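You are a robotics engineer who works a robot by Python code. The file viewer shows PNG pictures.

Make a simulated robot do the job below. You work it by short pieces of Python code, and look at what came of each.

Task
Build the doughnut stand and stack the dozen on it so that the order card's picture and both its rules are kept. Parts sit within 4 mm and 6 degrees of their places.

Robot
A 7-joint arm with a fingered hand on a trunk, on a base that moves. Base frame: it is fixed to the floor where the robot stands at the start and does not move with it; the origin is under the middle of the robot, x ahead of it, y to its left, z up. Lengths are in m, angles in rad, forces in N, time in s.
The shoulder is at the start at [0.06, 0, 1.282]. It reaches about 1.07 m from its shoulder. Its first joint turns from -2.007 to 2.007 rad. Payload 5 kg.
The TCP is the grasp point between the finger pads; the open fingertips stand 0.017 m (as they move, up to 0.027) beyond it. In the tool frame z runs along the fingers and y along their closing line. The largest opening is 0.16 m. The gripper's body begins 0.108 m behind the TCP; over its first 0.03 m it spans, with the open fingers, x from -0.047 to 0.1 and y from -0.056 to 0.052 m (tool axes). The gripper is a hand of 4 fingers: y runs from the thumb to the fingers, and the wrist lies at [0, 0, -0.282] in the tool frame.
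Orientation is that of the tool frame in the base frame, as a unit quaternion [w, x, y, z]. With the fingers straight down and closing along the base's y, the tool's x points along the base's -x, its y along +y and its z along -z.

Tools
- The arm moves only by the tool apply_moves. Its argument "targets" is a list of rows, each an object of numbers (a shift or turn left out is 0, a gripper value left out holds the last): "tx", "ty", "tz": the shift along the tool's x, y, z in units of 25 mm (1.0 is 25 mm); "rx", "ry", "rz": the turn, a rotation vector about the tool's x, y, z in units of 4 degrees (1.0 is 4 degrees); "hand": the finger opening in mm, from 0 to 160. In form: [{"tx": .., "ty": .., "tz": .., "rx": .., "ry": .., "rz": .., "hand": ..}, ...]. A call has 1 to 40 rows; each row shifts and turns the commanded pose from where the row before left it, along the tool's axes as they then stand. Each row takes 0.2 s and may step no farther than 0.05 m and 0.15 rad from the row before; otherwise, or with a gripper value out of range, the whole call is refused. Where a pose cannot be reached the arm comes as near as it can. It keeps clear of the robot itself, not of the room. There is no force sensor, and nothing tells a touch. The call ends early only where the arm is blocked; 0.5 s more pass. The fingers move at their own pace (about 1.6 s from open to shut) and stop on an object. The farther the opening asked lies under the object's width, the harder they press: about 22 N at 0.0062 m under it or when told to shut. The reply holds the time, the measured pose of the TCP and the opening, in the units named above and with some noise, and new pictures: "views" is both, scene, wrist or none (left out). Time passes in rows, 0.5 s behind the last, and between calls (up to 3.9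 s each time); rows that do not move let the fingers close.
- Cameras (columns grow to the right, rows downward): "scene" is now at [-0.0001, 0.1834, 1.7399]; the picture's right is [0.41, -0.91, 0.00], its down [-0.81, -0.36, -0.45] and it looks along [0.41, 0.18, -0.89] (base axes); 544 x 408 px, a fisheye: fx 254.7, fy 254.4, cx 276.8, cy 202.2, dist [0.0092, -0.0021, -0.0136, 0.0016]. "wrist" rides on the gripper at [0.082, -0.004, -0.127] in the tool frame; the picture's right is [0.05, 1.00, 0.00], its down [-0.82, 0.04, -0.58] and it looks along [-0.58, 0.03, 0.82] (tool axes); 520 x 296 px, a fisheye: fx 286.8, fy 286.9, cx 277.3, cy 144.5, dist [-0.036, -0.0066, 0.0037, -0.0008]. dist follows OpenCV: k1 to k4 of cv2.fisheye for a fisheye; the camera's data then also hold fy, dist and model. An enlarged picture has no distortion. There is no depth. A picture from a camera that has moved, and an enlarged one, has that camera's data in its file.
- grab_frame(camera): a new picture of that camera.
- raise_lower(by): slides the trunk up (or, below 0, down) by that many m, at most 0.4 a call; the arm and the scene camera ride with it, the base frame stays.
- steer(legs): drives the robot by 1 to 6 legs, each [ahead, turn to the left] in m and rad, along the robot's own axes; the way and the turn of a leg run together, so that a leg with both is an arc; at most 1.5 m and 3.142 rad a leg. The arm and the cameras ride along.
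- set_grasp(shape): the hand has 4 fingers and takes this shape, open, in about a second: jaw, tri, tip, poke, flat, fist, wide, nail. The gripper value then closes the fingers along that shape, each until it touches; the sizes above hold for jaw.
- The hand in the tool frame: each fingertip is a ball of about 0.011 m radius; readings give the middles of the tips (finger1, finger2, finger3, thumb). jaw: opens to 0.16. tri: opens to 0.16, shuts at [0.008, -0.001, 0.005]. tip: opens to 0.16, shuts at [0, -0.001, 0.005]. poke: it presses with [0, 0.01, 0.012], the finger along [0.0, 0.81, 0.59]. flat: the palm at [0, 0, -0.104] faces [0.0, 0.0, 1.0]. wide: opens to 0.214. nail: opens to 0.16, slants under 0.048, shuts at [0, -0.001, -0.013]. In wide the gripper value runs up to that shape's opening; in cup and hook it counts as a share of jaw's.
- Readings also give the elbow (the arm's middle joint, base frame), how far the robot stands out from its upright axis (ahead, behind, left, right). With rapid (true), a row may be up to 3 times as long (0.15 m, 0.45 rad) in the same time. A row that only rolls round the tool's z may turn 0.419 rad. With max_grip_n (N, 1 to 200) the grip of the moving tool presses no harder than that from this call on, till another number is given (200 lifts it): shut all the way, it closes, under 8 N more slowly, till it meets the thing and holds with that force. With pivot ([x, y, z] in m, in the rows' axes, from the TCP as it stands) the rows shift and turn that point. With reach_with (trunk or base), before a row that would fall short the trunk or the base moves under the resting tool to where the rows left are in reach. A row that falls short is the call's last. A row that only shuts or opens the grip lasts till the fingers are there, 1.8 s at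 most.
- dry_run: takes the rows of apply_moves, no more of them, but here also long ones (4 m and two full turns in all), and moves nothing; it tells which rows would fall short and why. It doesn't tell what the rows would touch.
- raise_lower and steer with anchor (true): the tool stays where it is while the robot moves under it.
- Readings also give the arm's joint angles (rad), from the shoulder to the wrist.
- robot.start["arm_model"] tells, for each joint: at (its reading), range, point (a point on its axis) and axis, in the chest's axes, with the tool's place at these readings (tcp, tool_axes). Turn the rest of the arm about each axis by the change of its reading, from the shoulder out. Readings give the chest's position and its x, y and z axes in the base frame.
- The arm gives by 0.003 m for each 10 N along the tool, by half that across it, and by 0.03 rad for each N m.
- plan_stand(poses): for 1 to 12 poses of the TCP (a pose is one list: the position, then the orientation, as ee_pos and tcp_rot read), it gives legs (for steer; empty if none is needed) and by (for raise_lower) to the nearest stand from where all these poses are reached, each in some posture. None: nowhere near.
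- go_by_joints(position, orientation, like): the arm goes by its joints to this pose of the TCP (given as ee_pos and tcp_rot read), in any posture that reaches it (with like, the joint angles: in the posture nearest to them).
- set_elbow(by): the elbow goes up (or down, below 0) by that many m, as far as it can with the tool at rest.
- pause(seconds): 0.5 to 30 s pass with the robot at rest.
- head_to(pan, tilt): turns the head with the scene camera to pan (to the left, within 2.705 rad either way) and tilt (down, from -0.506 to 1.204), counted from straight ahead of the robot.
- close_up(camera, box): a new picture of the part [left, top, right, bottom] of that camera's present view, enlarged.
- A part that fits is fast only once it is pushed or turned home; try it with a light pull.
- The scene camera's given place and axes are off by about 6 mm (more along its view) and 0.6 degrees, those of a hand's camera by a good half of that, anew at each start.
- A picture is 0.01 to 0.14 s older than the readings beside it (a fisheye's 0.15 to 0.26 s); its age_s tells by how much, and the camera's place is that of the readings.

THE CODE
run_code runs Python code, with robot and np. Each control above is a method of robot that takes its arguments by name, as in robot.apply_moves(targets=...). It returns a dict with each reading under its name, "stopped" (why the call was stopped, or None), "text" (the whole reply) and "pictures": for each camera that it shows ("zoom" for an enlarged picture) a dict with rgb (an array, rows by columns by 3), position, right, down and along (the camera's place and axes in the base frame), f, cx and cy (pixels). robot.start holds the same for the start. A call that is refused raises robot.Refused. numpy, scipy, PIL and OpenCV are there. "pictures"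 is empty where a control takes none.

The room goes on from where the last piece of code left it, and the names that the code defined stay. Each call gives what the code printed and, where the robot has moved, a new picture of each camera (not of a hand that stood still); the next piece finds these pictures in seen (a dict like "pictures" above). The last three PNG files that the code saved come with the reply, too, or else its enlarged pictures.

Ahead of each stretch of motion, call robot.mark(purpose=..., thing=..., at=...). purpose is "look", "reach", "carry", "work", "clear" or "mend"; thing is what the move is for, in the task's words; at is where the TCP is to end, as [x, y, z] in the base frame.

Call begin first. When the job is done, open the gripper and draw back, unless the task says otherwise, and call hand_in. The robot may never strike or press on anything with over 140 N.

Request:
begin()

```text
The code runs in /workdir/runs/start0.
time_s: 0.0
ee_pos: [0.5289, -0.0429, 1.1694]
tcp_rot: [0.0, 0.0, 1.0, 0.0]
grip_width: 0.1597
shape: jaw
fingertips: [[0.0301, 0.09, 0.0073], [0.0001, 0.09, 0.0073], [-0.03, 0.09, 0.0073], [-0.0006, -0.0922, 0.0038]]
joint angles: [-0.159, 0.246, -0.283, 1.957, -0.218, 1.112, -2.037]
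elbow: [0.192, 0.0099, 1.6468]
trunk travel left (down, up): [-0.891, 0.099]
robot x, y, heading: [-0.0001, 0.006, -0.003]
stands out: [0.592, 0.302, 0.345, 0.345]
chest position: [-0.0005, -0.0005, 1.2826]
chest axes: [[1.0, 0.0, 0.0], [0.0, 1.0, -0.0001], [0.0, 0.0001, 1.0]]
head pan, tilt: [0.421, 1.103]
at 0 s; pictures: scene, wrist
```

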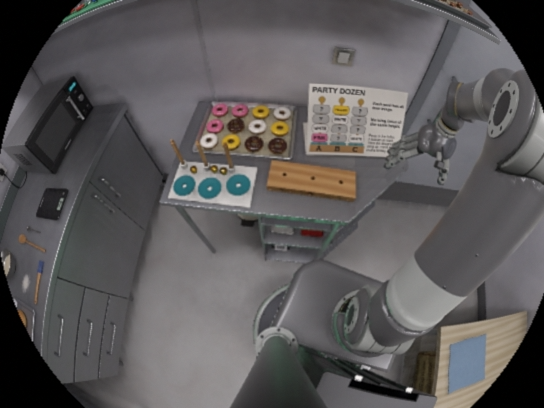

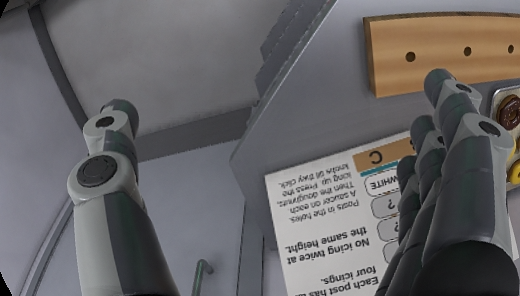

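```python
from PIL import Image
import json
print(robot.start.keys())
print(robot.start['arm_model'])
def save(p,name,scale=1):
    im=Image.fromarray(np.asarray(p['rgb']).astype(np.uint8))
    if scale!=1: im=im.resize((int(im.width*scale),int(im.height*scale)),Image.LANCZOS)
    im.save(name)
Z={}
for k,b in dict(card=[295,75,415,165],tray=[185,92,305,167],parts=[160,130,270,215]).items():
    r=robot.close_up(camera='scene',box=b)
    Z[k]=r['pictures']['zoom']
    save(Z[k],k+'.png')
    print({a:(v if a!='rgb' else v.shape) for a,v in Z[k].items()})
print(r['text'])
```

```text
dict_keys(['stopped', 'text', 'time_s', 'ee_pos', 'tcp_rot', 'grip_width', 'shape', 'fingertips', 'joint angles', 'elbow', 'trunk travel left (down, up)', 'robot x, y, heading', 'stands out', 'chest position', 'chest axes', 'head pan, tilt', 'pictures', 'arm_model'])
{'at': [-0.15917, 0.24609, -0.28362, 1.95721, -0.21764, 1.1123, -2.03715], 'range': [[-1.95477, 1.95477], [-0.31416, 2.70526], [-2.56563, 2.56563], [0.03491, 2.56563], [-2.86234, 2.86234], [-2.86234, 2.86234], [-3.00197, 3.00197]], 'point': [[0.0599, -0.0001, -0.0999], [0.0599, -0.0001, 0.0001], [0.0879, 0.0044, 0.1126], [0.1911, 0.0098, 0.3661], [0.3151, -0.0076, 0.3249], [0.5296, -0.0433, 0.1693], [0.5296, -0.0433, 0.0993]], 'axis': [[0.0, 0.0001, -1.0], [-0.1586, 0.9873, 0.0001], [0.2405, 0.0386, 0.9699], [0.1157, 0.991, -0.0681], [0.8021, -0.1336, -0.5821], [0.3895, 0.7734, -0.5002], [0.0, 0.0, -1.0]], 'slides': [False, False, False, False, False, False, False], 'tcp': [0.5296, -0.0433, -0.1125], 'tool_axes': [[-1.0, 0.0001, 0.0], [0.0001, 1.0, 0.0], [0.0, 0.0, -1.0]]}
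{'position': array([-1.0000e-04,  1.8340e-01,  1.7399e+00]), 'right': array([ 0.4083, -0.9128,  0.    ]), 'down': array([-0.8147, -0.3644, -0.4511]), 'along': array([ 0.4118,  0.1841, -0.8925]), 'f': 915.3, 'cx': -66.2, 'cy': 620.3, 'age_s': 0.238, 'rgb': (544, 544, 3)}
{'position': array([-1.0000e-04,  1.8340e-01,  1.7399e+00]), 'right': array([ 0.4083, -0.9128,  0.    ]), 'down': array([-0.8147, -0.3644, -0.4511]), 'along': array([ 0.4118,  0.1841, -0.8925]), 'f': 1042.8, 'cx': 420.2, 'cy': 597.3, 'age_s': 0.238, 'rgb': (544, 544, 3)}
{'position': array([-1.0000e-04,  1.8340e-01,  1.7399e+00]), 'right': array([ 0.4083, -0.9128,  0.    ]), 'down': array([-0.8147, -0.3644, -0.4511]), 'along': array([ 0.4118,  0.1841, -0.8925]), 'f': 1131.0, 'cx': 574.2, 'cy': 418.7, 'age_s': 0.238, 'rgb': (544, 544, 3)}
4.44 times; it has an f, cx and cy of its own
at 0 s; pictures: card.png, tray.png, parts.png
```

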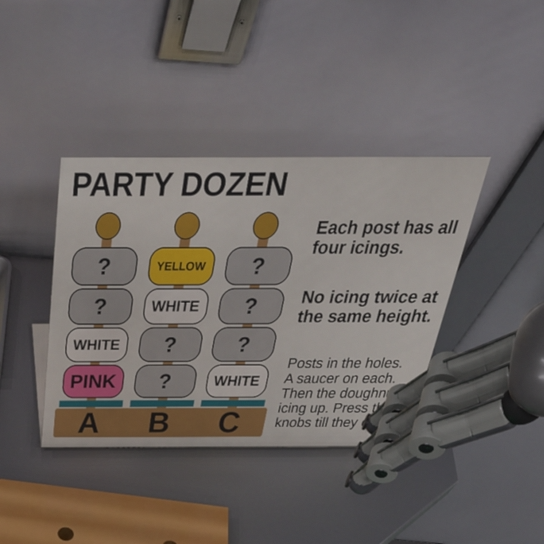

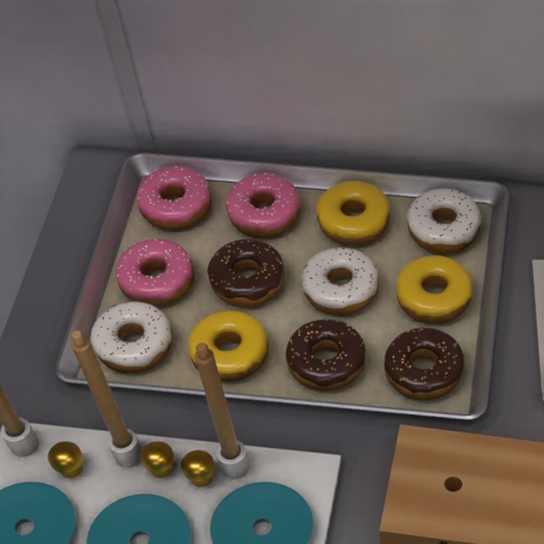

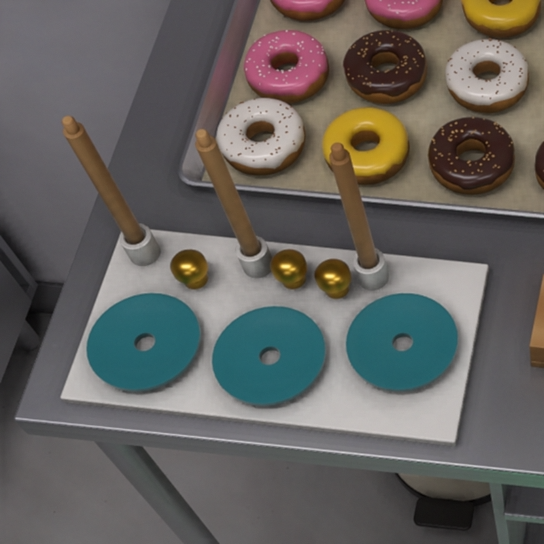

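```python
for k,b in dict(board=[260,145,365,215],knobs=[180,145,240,195]).items():
    r=robot.close_up(camera='scene',box=b)
    Z[k]=r['pictures']['zoom']
    save(Z[k],k+'.png',1.6)
    print({a:(v if a!='rgb' else v.shape) for a,v in Z[k].items()})
r=robot.close_up(camera='wrist',box=[260,130,440,296]); Z['wcard']=r['pictures']['zoom']
Image.fromarray(Z['wcard']['rgb']).rotate(180).save('wcard.png')
S0=robot.start['pictures']
for c in S0: print({a:(v if a!='rgb' else v.shape) for a,v in S0[c].items()})
```

```text
{'position': array([-1.0000e-04,  1.8340e-01,  1.7399e+00]), 'right': array([ 0.4083, -0.9128,  0.    ]), 'down': array([-0.8147, -0.3644, -0.4511]), 'along': array([ 0.4118,  0.1841, -0.8925]), 'f': 1253.3, 'cx': 83.8, 'cy': 388.1, 'age_s': 0.238, 'rgb': (544, 544, 3)}
{'position': array([-1.0000e-04,  1.8340e-01,  1.7399e+00]), 'right': array([ 0.4083, -0.9128,  0.    ]), 'down': array([-0.8147, -0.3644, -0.4511]), 'along': array([ 0.4118,  0.1841, -0.8925]), 'f': 2029.3, 'cx': 831.5, 'cy': 544.4, 'age_s': 0.238, 'rgb': (544, 544, 3)}
{'position': array([-1.0000e-04,  1.8340e-01,  1.7399e+00]), 'right': array([ 0.4083, -0.9128,  0.    ]), 'down': array([-0.8147, -0.3644, -0.4511]), 'along': array([ 0.4118,  0.1841, -0.8925]), 'f': 254.7, 'cx': 276.8, 'cy': 202.2, 'fy': 254.4, 'dist': array([ 0.0092, -0.0021, -0.0136,  0.0016]), 'model': 'fisheye', 'age_s': 0.238, 'rgb': (408, 544, 3)}
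{'position': array([ 0.4479, -0.0472,  1.2969]), 'right': array([-5.180e-02,  9.987e-01,  3.000e-04]), 'down': array([0.8154, 0.0421, 0.5773]), 'along': array([ 0.5765,  0.0301, -0.8165]), 'f': 286.8, 'cx': 277.3, 'cy': 144.5, 'fy': 286.9, 'dist': array([-0.036 , -0.0066,  0.0037, -0.0008]), 'model': 'fisheye', 'age_s': 0.209, 'rgb': (296, 520, 3)}
at 0 s; pictures: board.png, knobs.png, wcard.png
```

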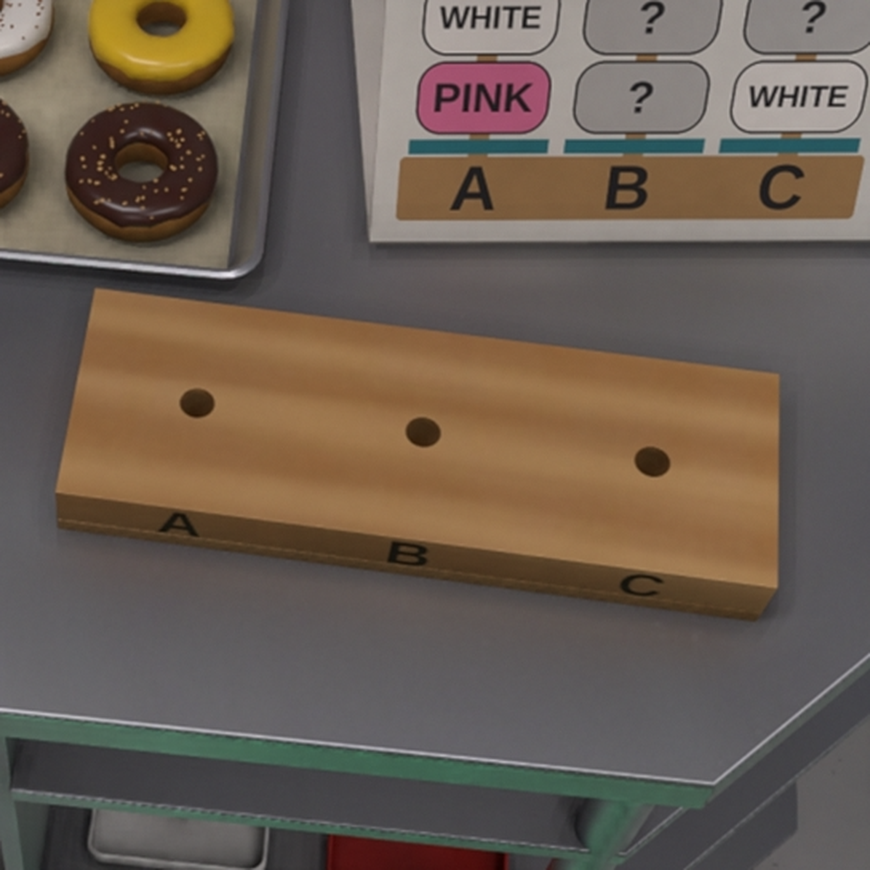

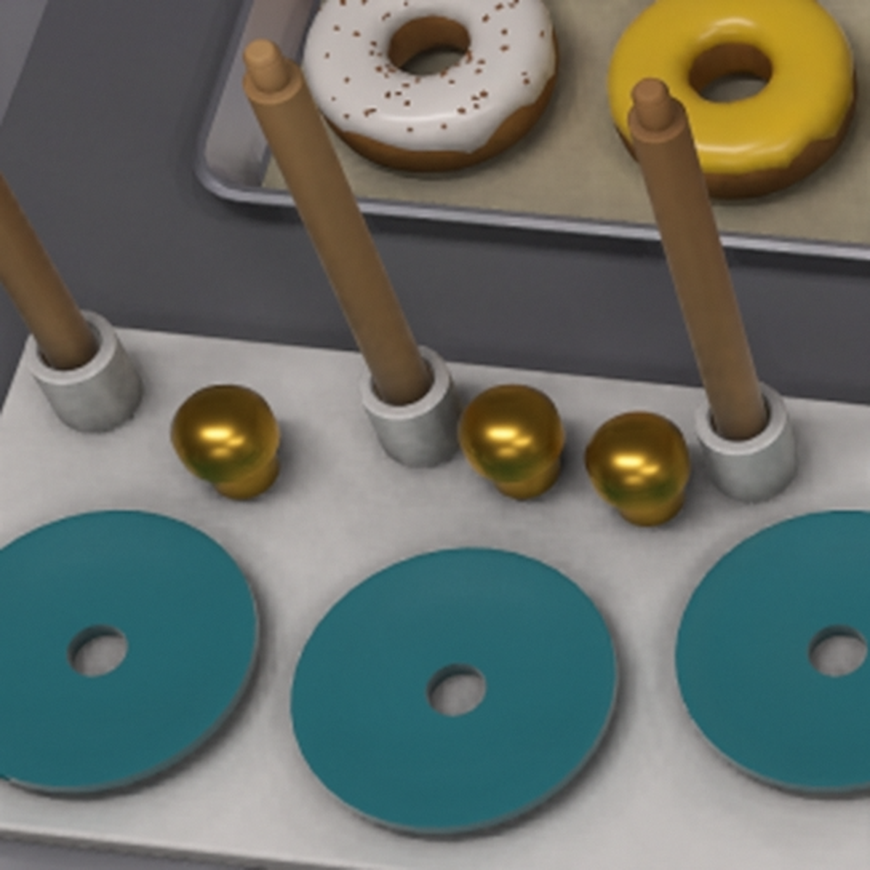

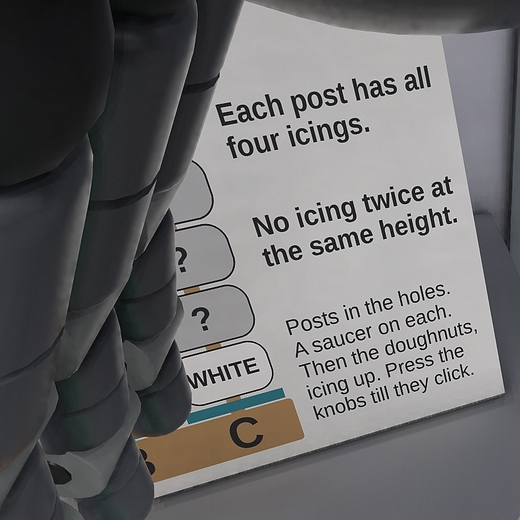

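```python
import cv2
from scipy.spatial.transform import Rotation as Rot
from scipy.optimize import least_squares
np.set_printoptions(precision=4,suppress=True,linewidth=160)
def camR(p): return np.array([p['right'],p['down'],p['along']],float).T
def ray(p,u,v):
    x=(u-p['cx'])/p['f']; y=(v-p['cy'])/p.get('fy',p['f'])
    if p.get('model')=='fisheye':
        td=np.hypot(x,y); k=p['dist']; t=td
        for _ in range(20):
            t=td/(1+k[0]*t**2+k[1]*t**4+k[2]*t**6+k[3]*t**8)
        d=np.array([x/td*np.sin(t),y/td*np.sin(t),np.cos(t)]) if td>1e-9 else np.array([0,0,1.])
    else: d=np.array([x,y,1.])
    d=camR(p)@d
    return np.array(p['position'],float),d/np.linalg.norm(d)
def proj(p,X):
    X=np.atleast_2d(X); c=(X-np.array(p['position']))@camR(p)
    if p.get('model')=='fisheye':
        r=np.hypot(c[:,0],c[:,1]); t=np.arctan2(r,c[:,2]); k=p['dist']
        td=t*(1+k[0]*t**2+k[1]*t**4+k[2]*t**6+k[3]*t**8)
        x=c[:,0]/r*td; y=c[:,1]/r*td
    else: x=c[:,0]/c[:,2]; y=c[:,1]/c[:,2]
    return np.stack([x*p['f']+p['cx'],y*p.get('fy',p['f'])+p['cy']],1)
def onz(p,u,v,z):
    o,d=ray(p,u,v); return o+d*(z-o[2])/d[2]
def tri(rays):
    A=np.zeros((3,3));b=np.zeros(3)
    for o,d in rays:
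        M=np.eye(3)-np.outer(d,d);A+=M;b+=M@o
    X=np.linalg.solve(A,b)
    return X,[np.linalg.norm(np.cross(X-o,d)) for o,d in rays]
r=robot.close_up(camera='wrist',box=[350,0,520,130]); Z['wboard']=r['pictures']['zoom']
save(Z['wboard'],'wboard.png',1.6)
print({a:(v if a!='rgb' else v.shape) for a,v in Z['wboard'].items()})
for (a,b) in [((197,403),None),((423,432),(467,51)),((652,461),(410.5,57))]:
    if b: print(tri([ray(Z['board'],a[0]/1.6,a[1]/1.6),ray(S0['wrist'],*b)]))
```

```text
{'position': array([ 0.4479, -0.0472,  1.2969]), 'right': array([-0.0518,  0.9987,  0.0003]), 'down': array([0.8154, 0.0421, 0.5773]), 'along': array([ 0.5765,  0.0301, -0.8165]), 'f': 446.6, 'cx': -116.4, 'cy': 460.5, 'age_s': 0.209, 'rgb': (520, 520, 3)}
(array([0.5226, 0.2642, 0.9184]), [np.float64(0.0060781849263973195), np.float64(0.006078184926397354)])
(array([0.5521, 0.1588, 0.9189]), [np.float64(0.00576195326859667), np.float64(0.0057619532685965974)])
at 0 s; pictures: wboard.png
```

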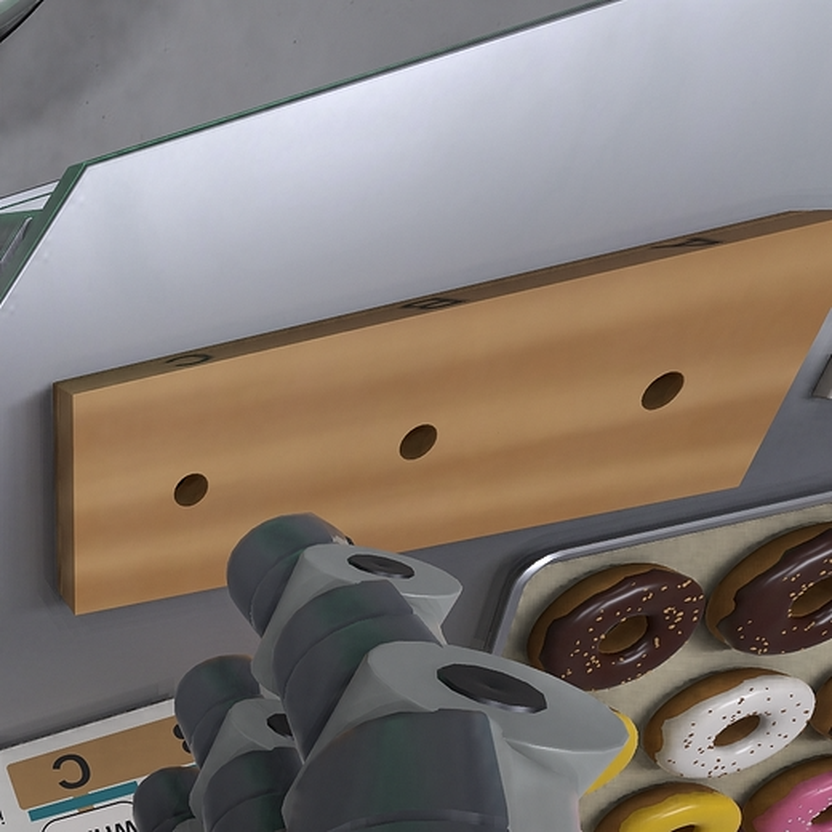

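```python
pb=Z['board'];pw=Z['wboard']
pairs={'A':((197,403),(662,390)),'B':((423,432),(418,441)),'C':((652,461),(190.5,489.5)),
'cornFR':((778,587),(74,393)),'cornBR':((779,374),(76,614)),'cornBL':((96,289),(740,486)),'botFR':((757,619),(53,383)),'tabl':((714,783),(86,165)),'choc':((141,163),(624,635))}
for k,(a,b) in pairs.items():
    X,e=tri([ray(pb,a[0]/1.6,a[1]/1.6),ray(pw,b[0]/1.6,b[1]/1.6)])
    print(k,X,np.round(e,4), onz(pb,a[0]/1.6,a[1]/1.6,0.918),onz(pw,b[0]/1.6,b[1]/1.6,0.918))
pp=Z['parts']
zt=0.88
for n,uv in dict(s1=(144,342),s2=(269,355),s3=(402,342)).items(): print(n,onz(pp,*uv,zt+0.012))
for n,uv in dict(k1=(189,266),k2=(289,266),k3=(333,275)).items(): print(n,onz(pp,*uv,zt+0.035))
for n,uv in dict(p1=(142,252),p2=(256,264),p3=(371,277)).items(): print(n,onz(pp,*uv,zt+0.004))
for n,uv in dict(c1=(62,398),c2=(455,441),c3=(488,264),t1=(17,418)).items(): print(n,onz(pp,*uv,zt+0.004))
pt=Z['tray']
DN={'P1':(173,192),'P2':(263,199),'Y1':(353,207),'W1':(444,215),'P3':(154,267),'C1':(245,267),'W2':(340,275),'Y2':(435,283),'W3':(131,332),'Y3':(228,340),'C2':(325,348),'C3':(424,357)}
for n,uv in DN.items(): print(n,onz(pt,*uv,zt+0.03))
```

```text
A [0.4933 0.3702 0.9192] [0.0055 0.0055] [0.4999 0.3735 0.918 ] [0.4891 0.3659 0.918 ]
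B [0.5223 0.2644 0.9195] [0.0057 0.0057] [0.5292 0.2674 0.918 ] [0.518  0.2606 0.918 ]
C [0.5519 0.1588 0.9191] [0.0057 0.0057] [0.5586 0.1617 0.918 ] [0.5475 0.1549 0.918 ]
cornFR [0.5084 0.0848 0.9238] [0.0058 0.0058] [0.517  0.0879 0.918 ] [0.5051 0.0822 0.918 ]
cornBR [0.626  0.1177 0.9176] [0.0054 0.0054] [0.6318 0.12   0.918 ] [0.6206 0.1139 0.918 ]
cornBL [0.5348 0.4433 0.9196] [0.005 0.005] [0.5415 0.4465 0.918 ] [0.5309 0.44   0.918 ]
botFR [0.5096 0.0848 0.8888] [0.006 0.006] [0.4969 0.0921 0.918 ] [0.5013 0.0709 0.918 ]
tabl [0.4208 0.0784 0.8889] [0.0062 0.0062] [0.4105 0.0867 0.918 ] [0.4195 0.0645 0.918 ]
choc [0.627  0.4602 0.9064] [0.0045 0.0045] [0.6238 0.4584 0.918 ] [0.6173 0.4406 0.918 ]
s1 [0.3066 0.7304 0.892 ]
s2 [0.3397 0.6244 0.892 ]
s3 [0.3982 0.5255 0.892 ]
k1 [0.3796 0.7232 0.915 ]
k2 [0.4154 0.6431 0.915 ]
k3 [0.4229 0.6032 0.915 ]
p1 [0.3894 0.7913 0.884 ]
p2 [0.4206 0.689  0.884 ]
p3 [0.4509 0.5865 0.884 ]
c1 [0.234  0.7682 0.884 ]
c2 [0.3348 0.4427 0.884 ]
c3 [0.5069 0.4961 0.884 ]
t1 [0.2025 0.7916 0.884 ]
P1 [0.7308 0.8107 0.91  ]
P2 [0.7621 0.7145 0.91  ]
Y1 [0.7917 0.6184 0.91  ]
W1 [0.8214 0.5222 0.91  ]
P3 [0.6261 0.773  0.91  ]
C1 [0.6655 0.6848 0.91  ]
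W2 [0.6966 0.5878 0.91  ]
Y2 [0.7274 0.4916 0.91  ]
W3 [0.5397 0.7489 0.91  ]
Y3 [0.571  0.6532 0.91  ]
C2 [0.602  0.5584 0.91  ]
C3 [0.6324 0.462  0.91  ]
at 0 s; pictures: none, as the robot has not moved
```

```python
for k,b in dict(floor=[150,170,400,400],hand=[375,70,505,200]).items():
    r=robot.close_up(camera='scene',box=b)
    Z[k]=r['pictures']['zoom']
    save(Z[k],k+'.png',1.6)
    print({a:(v if a!='rgb' else v.shape) for a,v in Z[k].items()})
save(S0['scene'],'full.png',2.2)
```

```text
{'position': array([-0.0001,  0.1834,  1.7399]), 'right': array([ 0.4083, -0.9128,  0.    ]), 'down': array([-0.8147, -0.3644, -0.4511]), 'along': array([ 0.4118,  0.1841, -0.8925]), 'f': 387.5, 'cx': 276.9, 'cy': 82.3, 'age_s': 0.238, 'rgb': (544, 544, 3)}
{'position': array([-0.0001,  0.1834,  1.7399]), 'right': array([ 0.4083, -0.9128,  0.    ]), 'down': array([-0.8147, -0.3644, -0.4511]), 'along': array([ 0.4118,  0.1841, -0.8925]), 'f': 502.7, 'cx': -203.9, 'cy': 490.9, 'age_s': 0.238, 'rgb': (544, 544, 3)}
at 0 s; pictures: floor.png, hand.png, full.png
```

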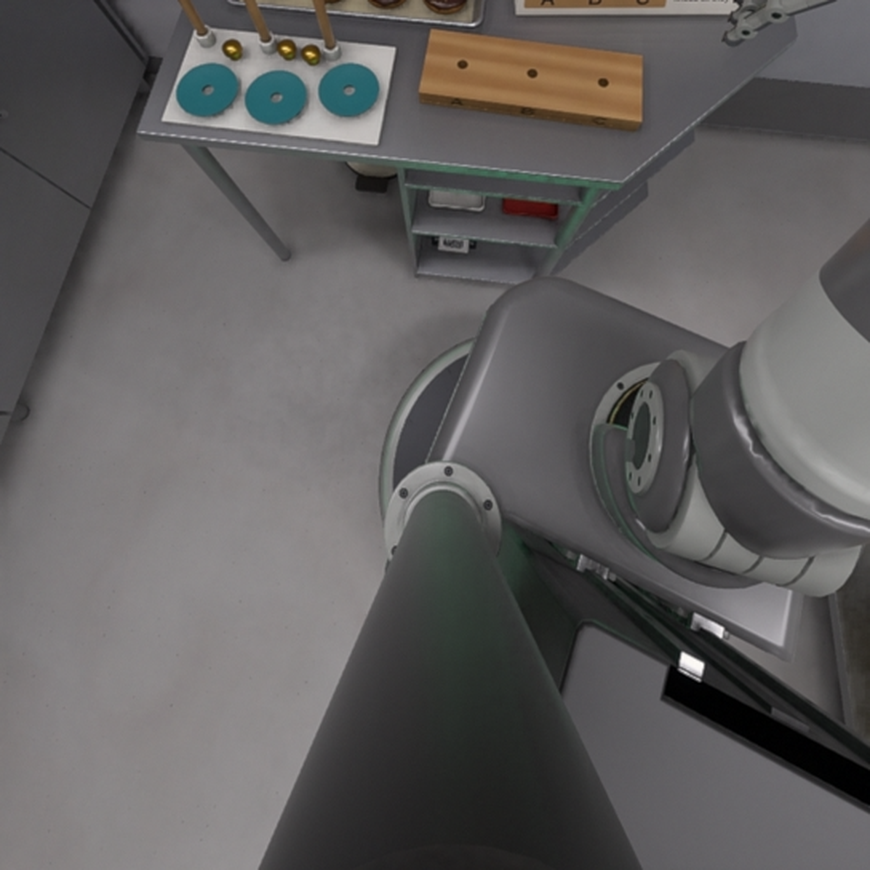

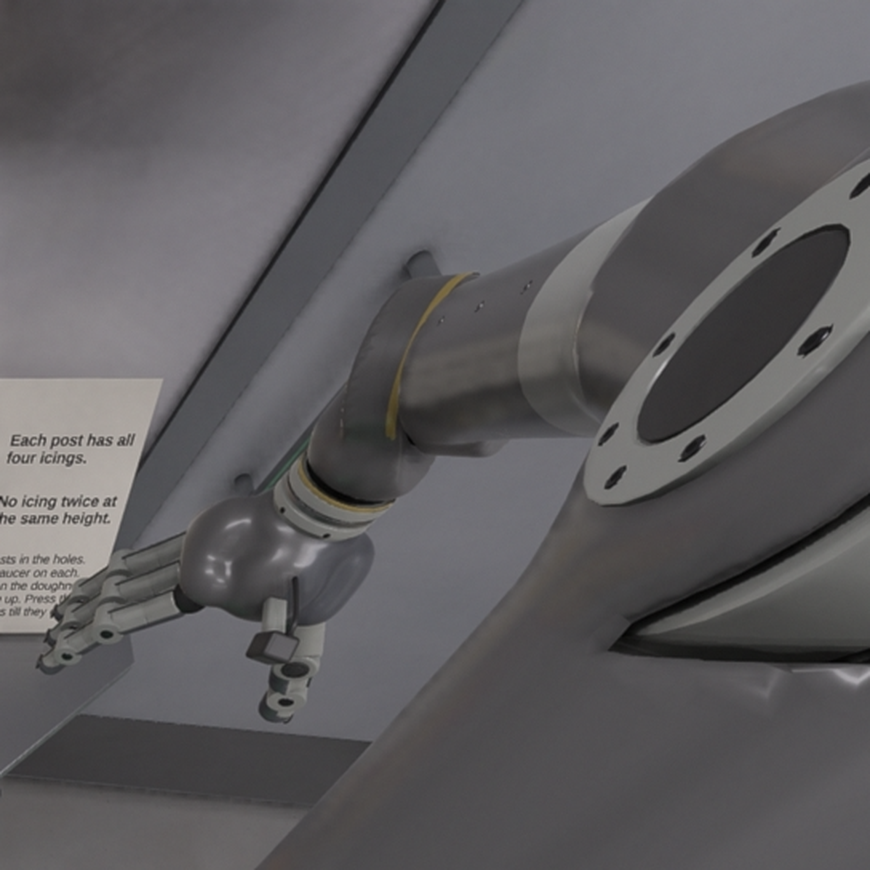

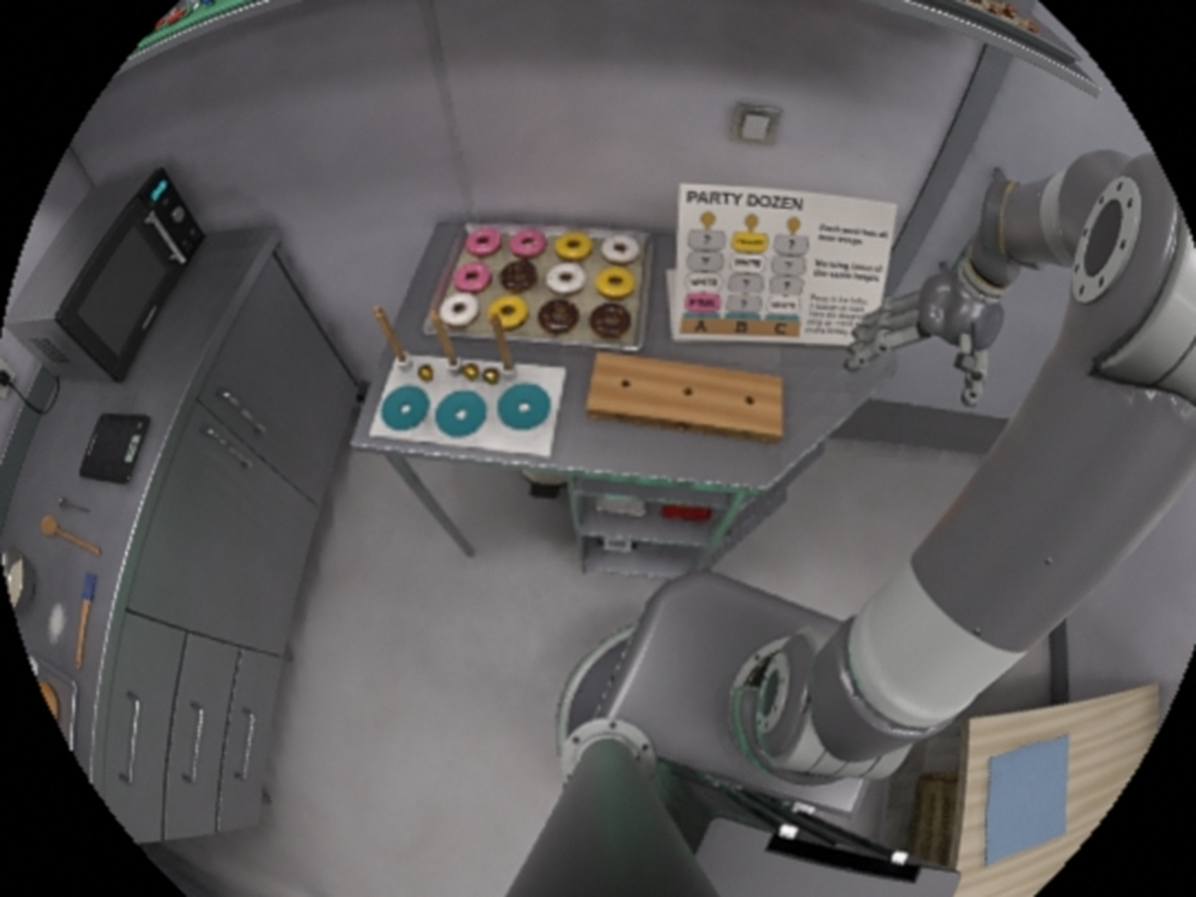

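```python
pf=Z['floor']
th=np.arctan2(0.4208-0.2025,0.7916-0.0784); print('table heading',th)
U=np.array([np.cos(th),np.sin(th),0]);V=np.array([-np.sin(th),np.cos(th),0])
def uv(X): return np.array([X@U,X@V,X[2]])
for n,(a,b,z) in dict(leg=(287,258,0),cartL=(417,275,0),cartR=(540,283,0),bin=(372,190,0.02),baseL=(379,480,0.2),baseFL=(420,373,0.2),baseF=(470,340,0.2),cab1=(22,412,0),cab2=(150,85,0),trunkFL=(510,290,1.15),trunkF=(725,345,1.15),tFL=(138,133,.887),tFR=(621,184,.887)).items():
    X=onz(pf,a/1.6,b/1.6,z);print(n,X,uv(X))
ps=S0['scene']
for n,(a,b,z) in dict(cabtop1=(281,232,0.9),cabtop2=(128,590,0.9),tabBL=(438,224,.887),cardL=(673,340,.887),cardR=(850,343,.887),desk=(970,718,.75)).items():
    X=onz(ps,a/2.2,b/2.2,z);print(n,X,uv(X))
pk=Z['knobs']
# post heights: vertical through holder foot
for n,(foot,top,sh,cup) in dict(p2=((415,432),(261,52),(273,80),(407,392)),p3=((750,465),(650,92),(657,118),(742,428))).items():
    F=onz(pk,foot[0]/1.6,foot[1]/1.6,0.889)
    print(n,F,[tri([(F,np.array([0,0,1.])),ray(pk,q[0]/1.6,q[1]/1.6)]) for q in (top,sh,cup)])
def quat(R): q=Rot.from_matrix(R).as_quat(); return [q[3],q[0],q[1],q[2]]
def Rq(q): return Rot.from_quat([q[1],q[2],q[3],q[0]]).as_matrix()
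Rd=np.diag([-1.,1,-1])
def Rtool(yaw,tilt=0):
    # yaw about base z; tilt>0: fingers point ahead (along yaw heading), camera side (+x) goes down
    return Rot.from_euler('z',yaw).as_matrix()@Rot.from_euler('y',-tilt).as_matrix()@Rd
print(Rtool(0,0.5))
poses=[list(p)+quat(Rtool(th)) for p in [(0.73,0.81,0.905),(0.82,0.52,0.905),(0.552,0.159,1.12),(0.307,0.73,0.9),(0.39,0.79,1.1)]]
print(robot.plan_stand(poses=poses)['text'])
poses=[list(p)+quat(Rtool(th,0.55)) for p in [(0.73,0.81,0.905),(0.82,0.52,0.905),(0.552,0.159,1.12),(0.307,0.73,0.9),(0.39,0.79,1.1)]]
print(robot.plan_stand(poses=poses)['text'])
```

```text
table heading 0.29703019989249974
leg [0.2527 0.7836 0.    ] [0.471  0.6753 0.    ]
cartL [0.36   0.4246 0.    ] [0.4686 0.3007 0.    ]
cartR [0.4803 0.1008 0.    ] [ 0.4888 -0.0442  0.    ]
bin [0.5304 0.6514 0.02  ] [0.6978 0.4676 0.02  ]
baseL [-0.1185  0.2824  0.2   ] [-0.0306  0.3047  0.2   ]
baseFL [0.1146 0.2932 0.2   ] [0.1954 0.2469 0.2   ]
baseF [0.2297 0.2158 0.2   ] [0.2828 0.1391 0.2   ]
cab1 [-0.3711  1.1977  0.    ] [-0.0043  1.2539  0.    ]
cab2 [0.5677 1.4864 0.    ] [0.9779 1.2552 0.    ]
trunkFL [0.145 0.179 1.15 ] [0.191  0.1287 1.15  ]
trunkF [ 0.1785 -0.0173  1.15  ] [ 0.1656 -0.0687  1.15  ]
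tFL [0.1996 0.7871 0.887 ] [0.4212 0.6942 0.887 ]
tFR [0.4217 0.0838 0.887 ] [ 0.4278 -0.0433  0.887 ]
cabtop1 [0.607  1.3935 0.9   ] [0.9883 1.1548 0.9   ]
cabtop2 [-0.2967  1.0953  0.9   ] [0.0369 1.1342 0.9   ]
tabBL [0.7646 0.9699 0.887 ] [1.015  0.7037 0.887 ]
cardL [0.6494 0.3393 0.887 ] [0.7202 0.1344 0.887 ]
cardR [0.8069 0.0057 0.887 ] [ 0.7732 -0.2307  0.887 ]
desk [ 0.2001 -0.494   0.75  ] [ 0.0467 -0.5309  0.75  ]
p2 [0.4162 0.6856 0.889 ] [(array([0.4175, 0.6846, 1.0645]), [np.float64(0.0015790059353875917), np.float64(0.001579005935387579)]), (array([0.4174, 0.6846, 1.0534]), [np.float64(0.0015585305917673203), np.float64(0.0015585305917674842)]), (array([0.4173, 0.6847, 0.909 ]), [np.float64(0.0013336776862791348), np.float64(0.0013336776862791987)])]
p3 [0.4484 0.5832 0.889 ] [(array([0.4489, 0.5827, 1.0642]), [np.float64(0.0007215112092351052), np.float64(0.0007215112092350901)]), (array([0.4489, 0.5827, 1.0538]), [np.float64(0.0006822489740481637), np.float64(0.0006822489740480587)]), (array([0.4486, 0.5829, 0.9089]), [np.float64(0.0003648179193233649), np.float64(0.0003648179193232993)])]
[[-0.8776  0.      0.4794]
 [ 0.      1.      0.    ]
 [-0.4794  0.     -0.8776]]
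legs: None
by: None
legs: [[0.0, -1.571], [-0.375, 0.0], [0.0, 1.571]]
by: -0.1
at 0 s; pictures: scene, wrist
```

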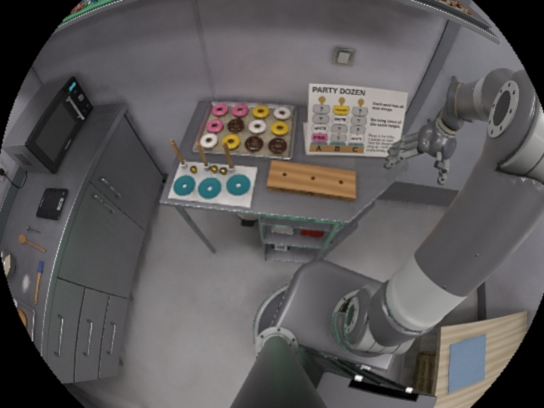

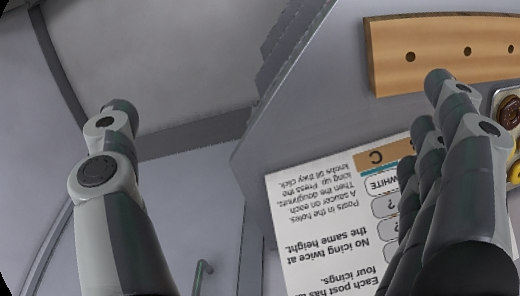

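```python
for i in range(4):
    r=robot.grab_frame(camera='wrist'); p=r['pictures']['wrist']
    print(p['position'],p['right'],p['along'],[k for k in r.keys()] if i==0 else '')
for i in range(3):
    r=robot.grab_frame(camera='scene'); p=r['pictures']['scene']
    print(p['position'],p['right'],p['along'])
print(r['text'])
def zoom(cam,X=None,half=45,box=None,name=None,scale=1.6):
    if box is None:
        p=robot.grab_frame(camera=cam)['pictures'][cam]
        u,v=proj(p,X)[0]
        H,W=p['rgb'].shape[:2]
        u=min(max(u,half),W-half); v=min(max(v,half),H-half)
        box=[int(round(u-half)),int(round(v-half)),int(round(u-half))+2*half,int(round(v-half))+2*half]
    z=robot.close_up(camera=cam,box=box)['pictures']['zoom']; z['cam']=cam; z['box']=box
    if name: save(z,name+'.png',scale)
    return z
Z['sau0']=zoom('scene',box=[168,160,258,215],name='sau0')
Z['trayL']=zoom('scene',box=[188,92,258,162],name='trayL')
Z['trayR']=zoom('scene',box=[232,95,302,165],name='trayR')
```

```text
[ 0.4479 -0.0472  1.2969] [-0.0518  0.9987  0.0003] [ 0.5765  0.0301 -0.8165] ['stopped', 'text', 'taken', 'pictures']
[ 0.4479 -0.0472  1.2969] [-0.0518  0.9987  0.0003] [ 0.5765  0.0301 -0.8165] 
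[ 0.4479 -0.0472  1.2969] [-0.0518  0.9987  0.0003] [ 0.5765  0.0301 -0.8165] 
[ 0.4479 -0.0472  1.2969] [-0.0518  0.9987  0.0003] [ 0.5765  0.0301 -0.8165] 
[-0.0001  0.1834  1.7399] [ 0.4083 -0.9128  0.    ] [ 0.4118  0.1841 -0.8925]
[-0.0001  0.1834  1.7399] [ 0.4083 -0.9128  0.    ] [ 0.4118  0.1841 -0.8925]
[-0.0001  0.1834  1.7399] [ 0.4083 -0.9128  0.    ] [ 0.4118  0.1841 -0.8925]
taken
at 0 s; pictures: sau0.png, trayL.png, trayR.png
```

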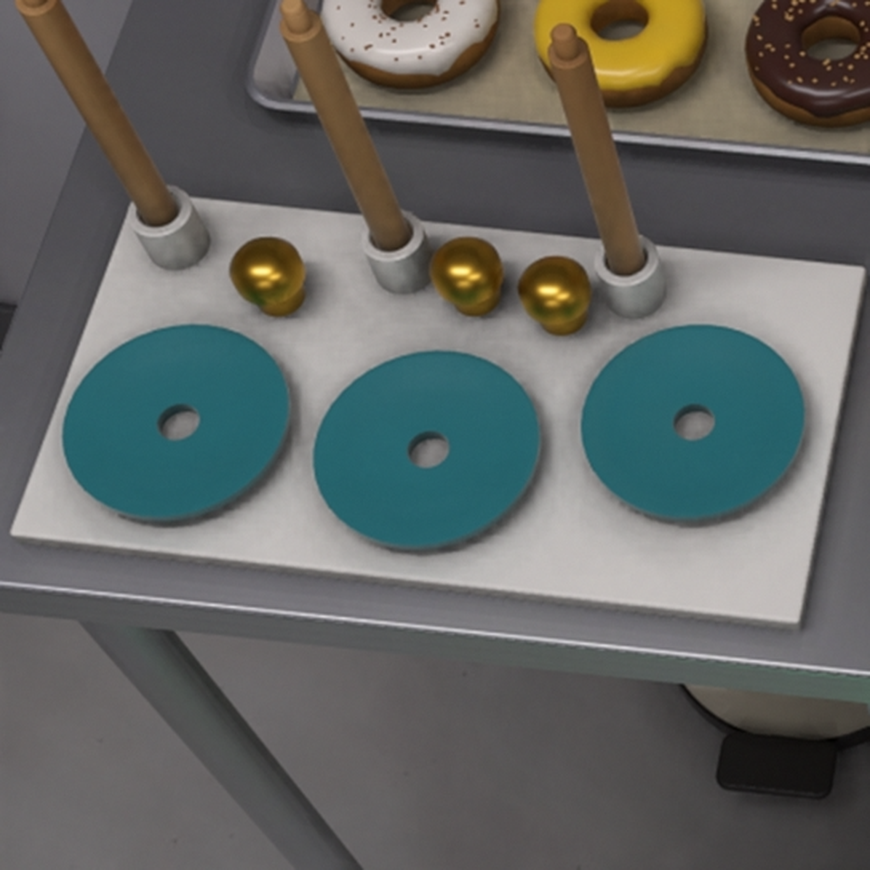

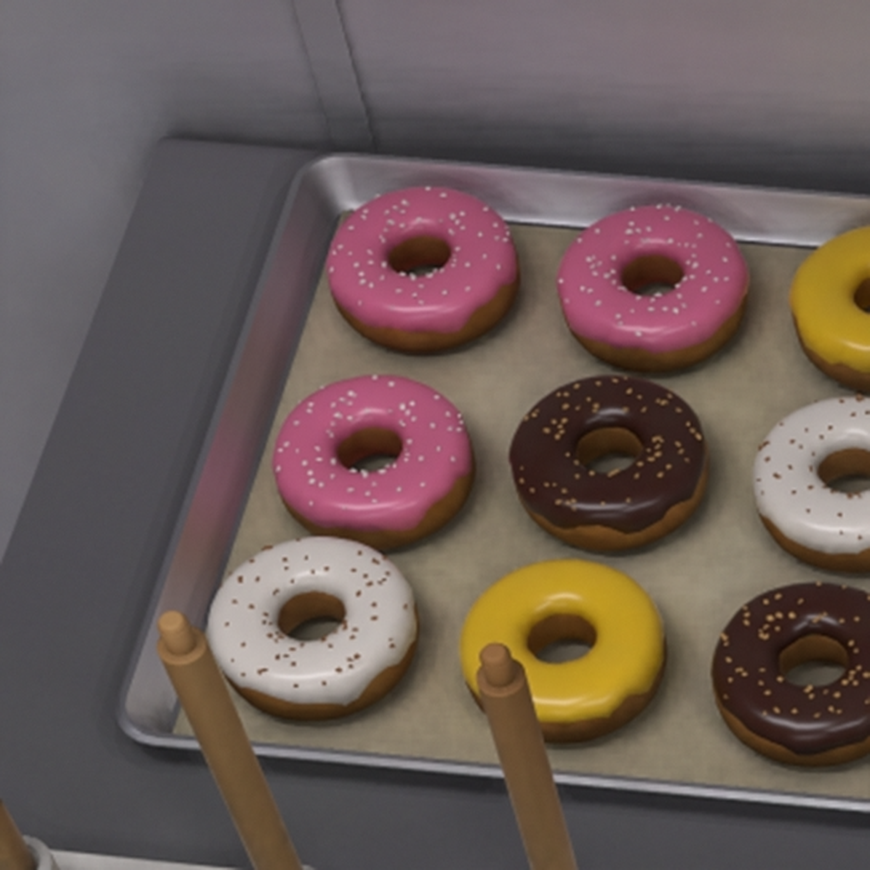

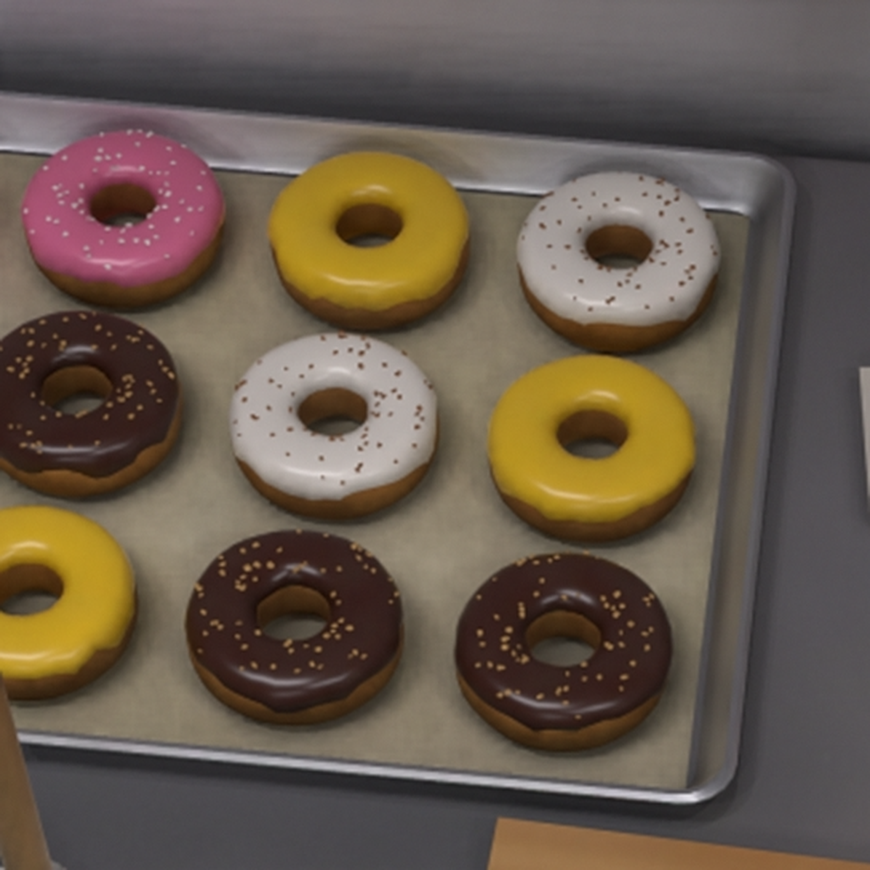

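```python
def W(u,v,z): return U*u+V*v+np.array([0,0,z])
robot.mark(purpose='reach',thing='post',at=W(0.66,0.377,1.17).tolist())
r=robot.steer(legs=[[0,1.80],[0.319,0],[0.163,-1.503]])
print(r['text'])
r=robot.head_to(pan=-0.42,tilt=1.03)
print(r['text'])
```

```text
time_s: 10.2
ee_pos: [0.5294, 0.545, 1.1708]
tcp_rot: [0.0, -0.137, 0.991, 0.0]
grip_width: 0.1597
shape: jaw
fingertips: [[0.0299, 0.0901, 0.0056], [-0.0009, 0.09, 0.0056], [-0.0299, 0.0905, 0.0052], [-0.0006, -0.0922, 0.0038]]
joint angles: [-0.157, 0.246, -0.283, 1.957, -0.218, 1.114, -2.039]
elbow: [0.1868, 0.504, 1.6477]
trunk travel left (down, up): [-0.891, 0.099]
robot x, y, heading: [0.0088, 0.441, 0.274]
stands out: [0.591, 0.302, 0.345, 0.345]
chest position: [0.0078, 0.4436, 1.2827]
chest axes: [[0.9623, 0.2721, 0.0002], [-0.2721, 0.9623, -0.0002], [-0.0002, 0.0001, 1.0]]
head pan, tilt: [0.421, 1.103]
time_s: 11.7
ee_pos: [0.5297, 0.5448, 1.1707]
tcp_rot: [0.0, -0.137, 0.991, 0.0]
grip_width: 0.1597
shape: jaw
fingertips: [[0.0299, 0.0901, 0.0056], [-0.0009, 0.09, 0.0056], [-0.0299, 0.0905, 0.0052], [-0.0006, -0.0922, 0.0038]]
joint angles: [-0.157, 0.246, -0.283, 1.957, -0.218, 1.114, -2.039]
elbow: [0.1868, 0.504, 1.6477]
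trunk travel left (down, up): [-0.891, 0.099]
robot x, y, heading: [0.0088, 0.441, 0.274]
stands out: [0.592, 0.302, 0.345, 0.345]
chest position: [0.0081, 0.4436, 1.2827]
chest axes: [[0.9623, 0.2721, -0.0001], [-0.2721, 0.9623, 0.0], [0.0, 0.0001, 1.0]]
head pan, tilt: [-0.421, 1.031]
at 12 s; pictures: scene, wrist
```

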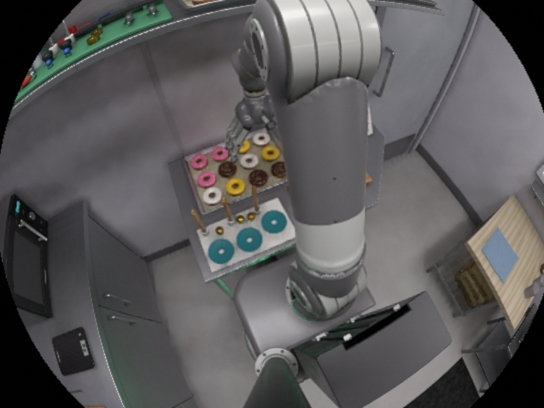

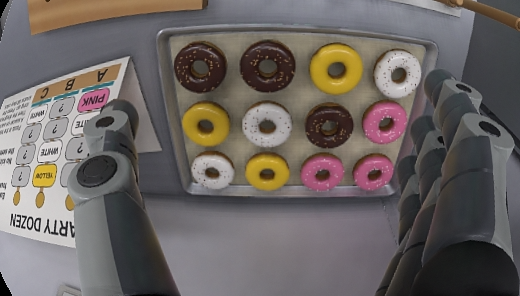

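```python
pw0=S0['wrist']
R0=np.array(robot.start['arm_model']['tool_axes']).T
Rmount=R0.T@camR(pw0); u_,_,vt_=np.linalg.svd(Rmount); Rmount=u_@vt_
tmount=np.array([0.0817,-0.0039,-0.1268])
def tcp_from_cam(p):
    Rc=camR(p); u_,_,vt_=np.linalg.svd(Rc); Rc=u_@vt_
    R=Rc@Rmount.T; return np.array(p['position'])-R@tmount,R
print(Rmount)
print(tcp_from_cam(seen['wrist']), seen['scene']['position'])
S1=dict(seen)
Z['w1a']=zoom('wrist',box=[160,20,310,200],name='w1a')
Z['w1b']=zoom('wrist',box=[285,20,445,200],name='w1b')
Z['s1mat']=zoom('scene',box=[185,180,300,280],name='s1mat')
Z['s1tray']=zoom('scene',box=[180,120,295,215])
Z['w1f']=zoom('wrist',box=[400,50,520,170])
Z['w1t']=zoom('wrist',box=[60,85,170,195])
for k in ['w1a','w1b']: print({a:(v if a!='rgb' else v.shape) for a,v in Z[k].items()})
```

```text
[[ 0.0519 -0.8154 -0.5765]
 [ 0.9987  0.0422  0.0302]
 [-0.0003 -0.5773  0.8165]]
(array([0.53  , 0.5438, 1.1706]), array([[-0.9624, -0.2716,  0.0012],
       [-0.2716,  0.9624, -0.0007],
       [-0.001 , -0.001 , -1.    ]])) [-0.0219  0.5665  1.7448]
{'position': array([0.4523, 0.5179, 1.2973]), 'right': array([-0.3212,  0.9471, -0.0008]), 'down': array([0.7726, 0.2625, 0.578 ]), 'along': array([ 0.5477,  0.1851, -0.816 ]), 'f': 729.8, 'cx': 387.8, 'cy': 366.7, 'age_s': 0.22, 'rgb': (520, 520, 3), 'cam': 'wrist', 'box': [160, 20, 310, 200]}
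{'position': array([0.4523, 0.5179, 1.2973]), 'right': array([-0.3212,  0.9471, -0.0008]), 'down': array([0.7726, 0.2625, 0.578 ]), 'along': array([ 0.5477,  0.1851, -0.816 ]), 'f': 670.9, 'cx': 2.8, 'cy': 367.7, 'age_s': 0.22, 'rgb': (520, 520, 3), 'cam': 'wrist', 'box': [285, 20, 445, 200]}
at 12 s; pictures: w1a.png, w1b.png, s1mat.png
```

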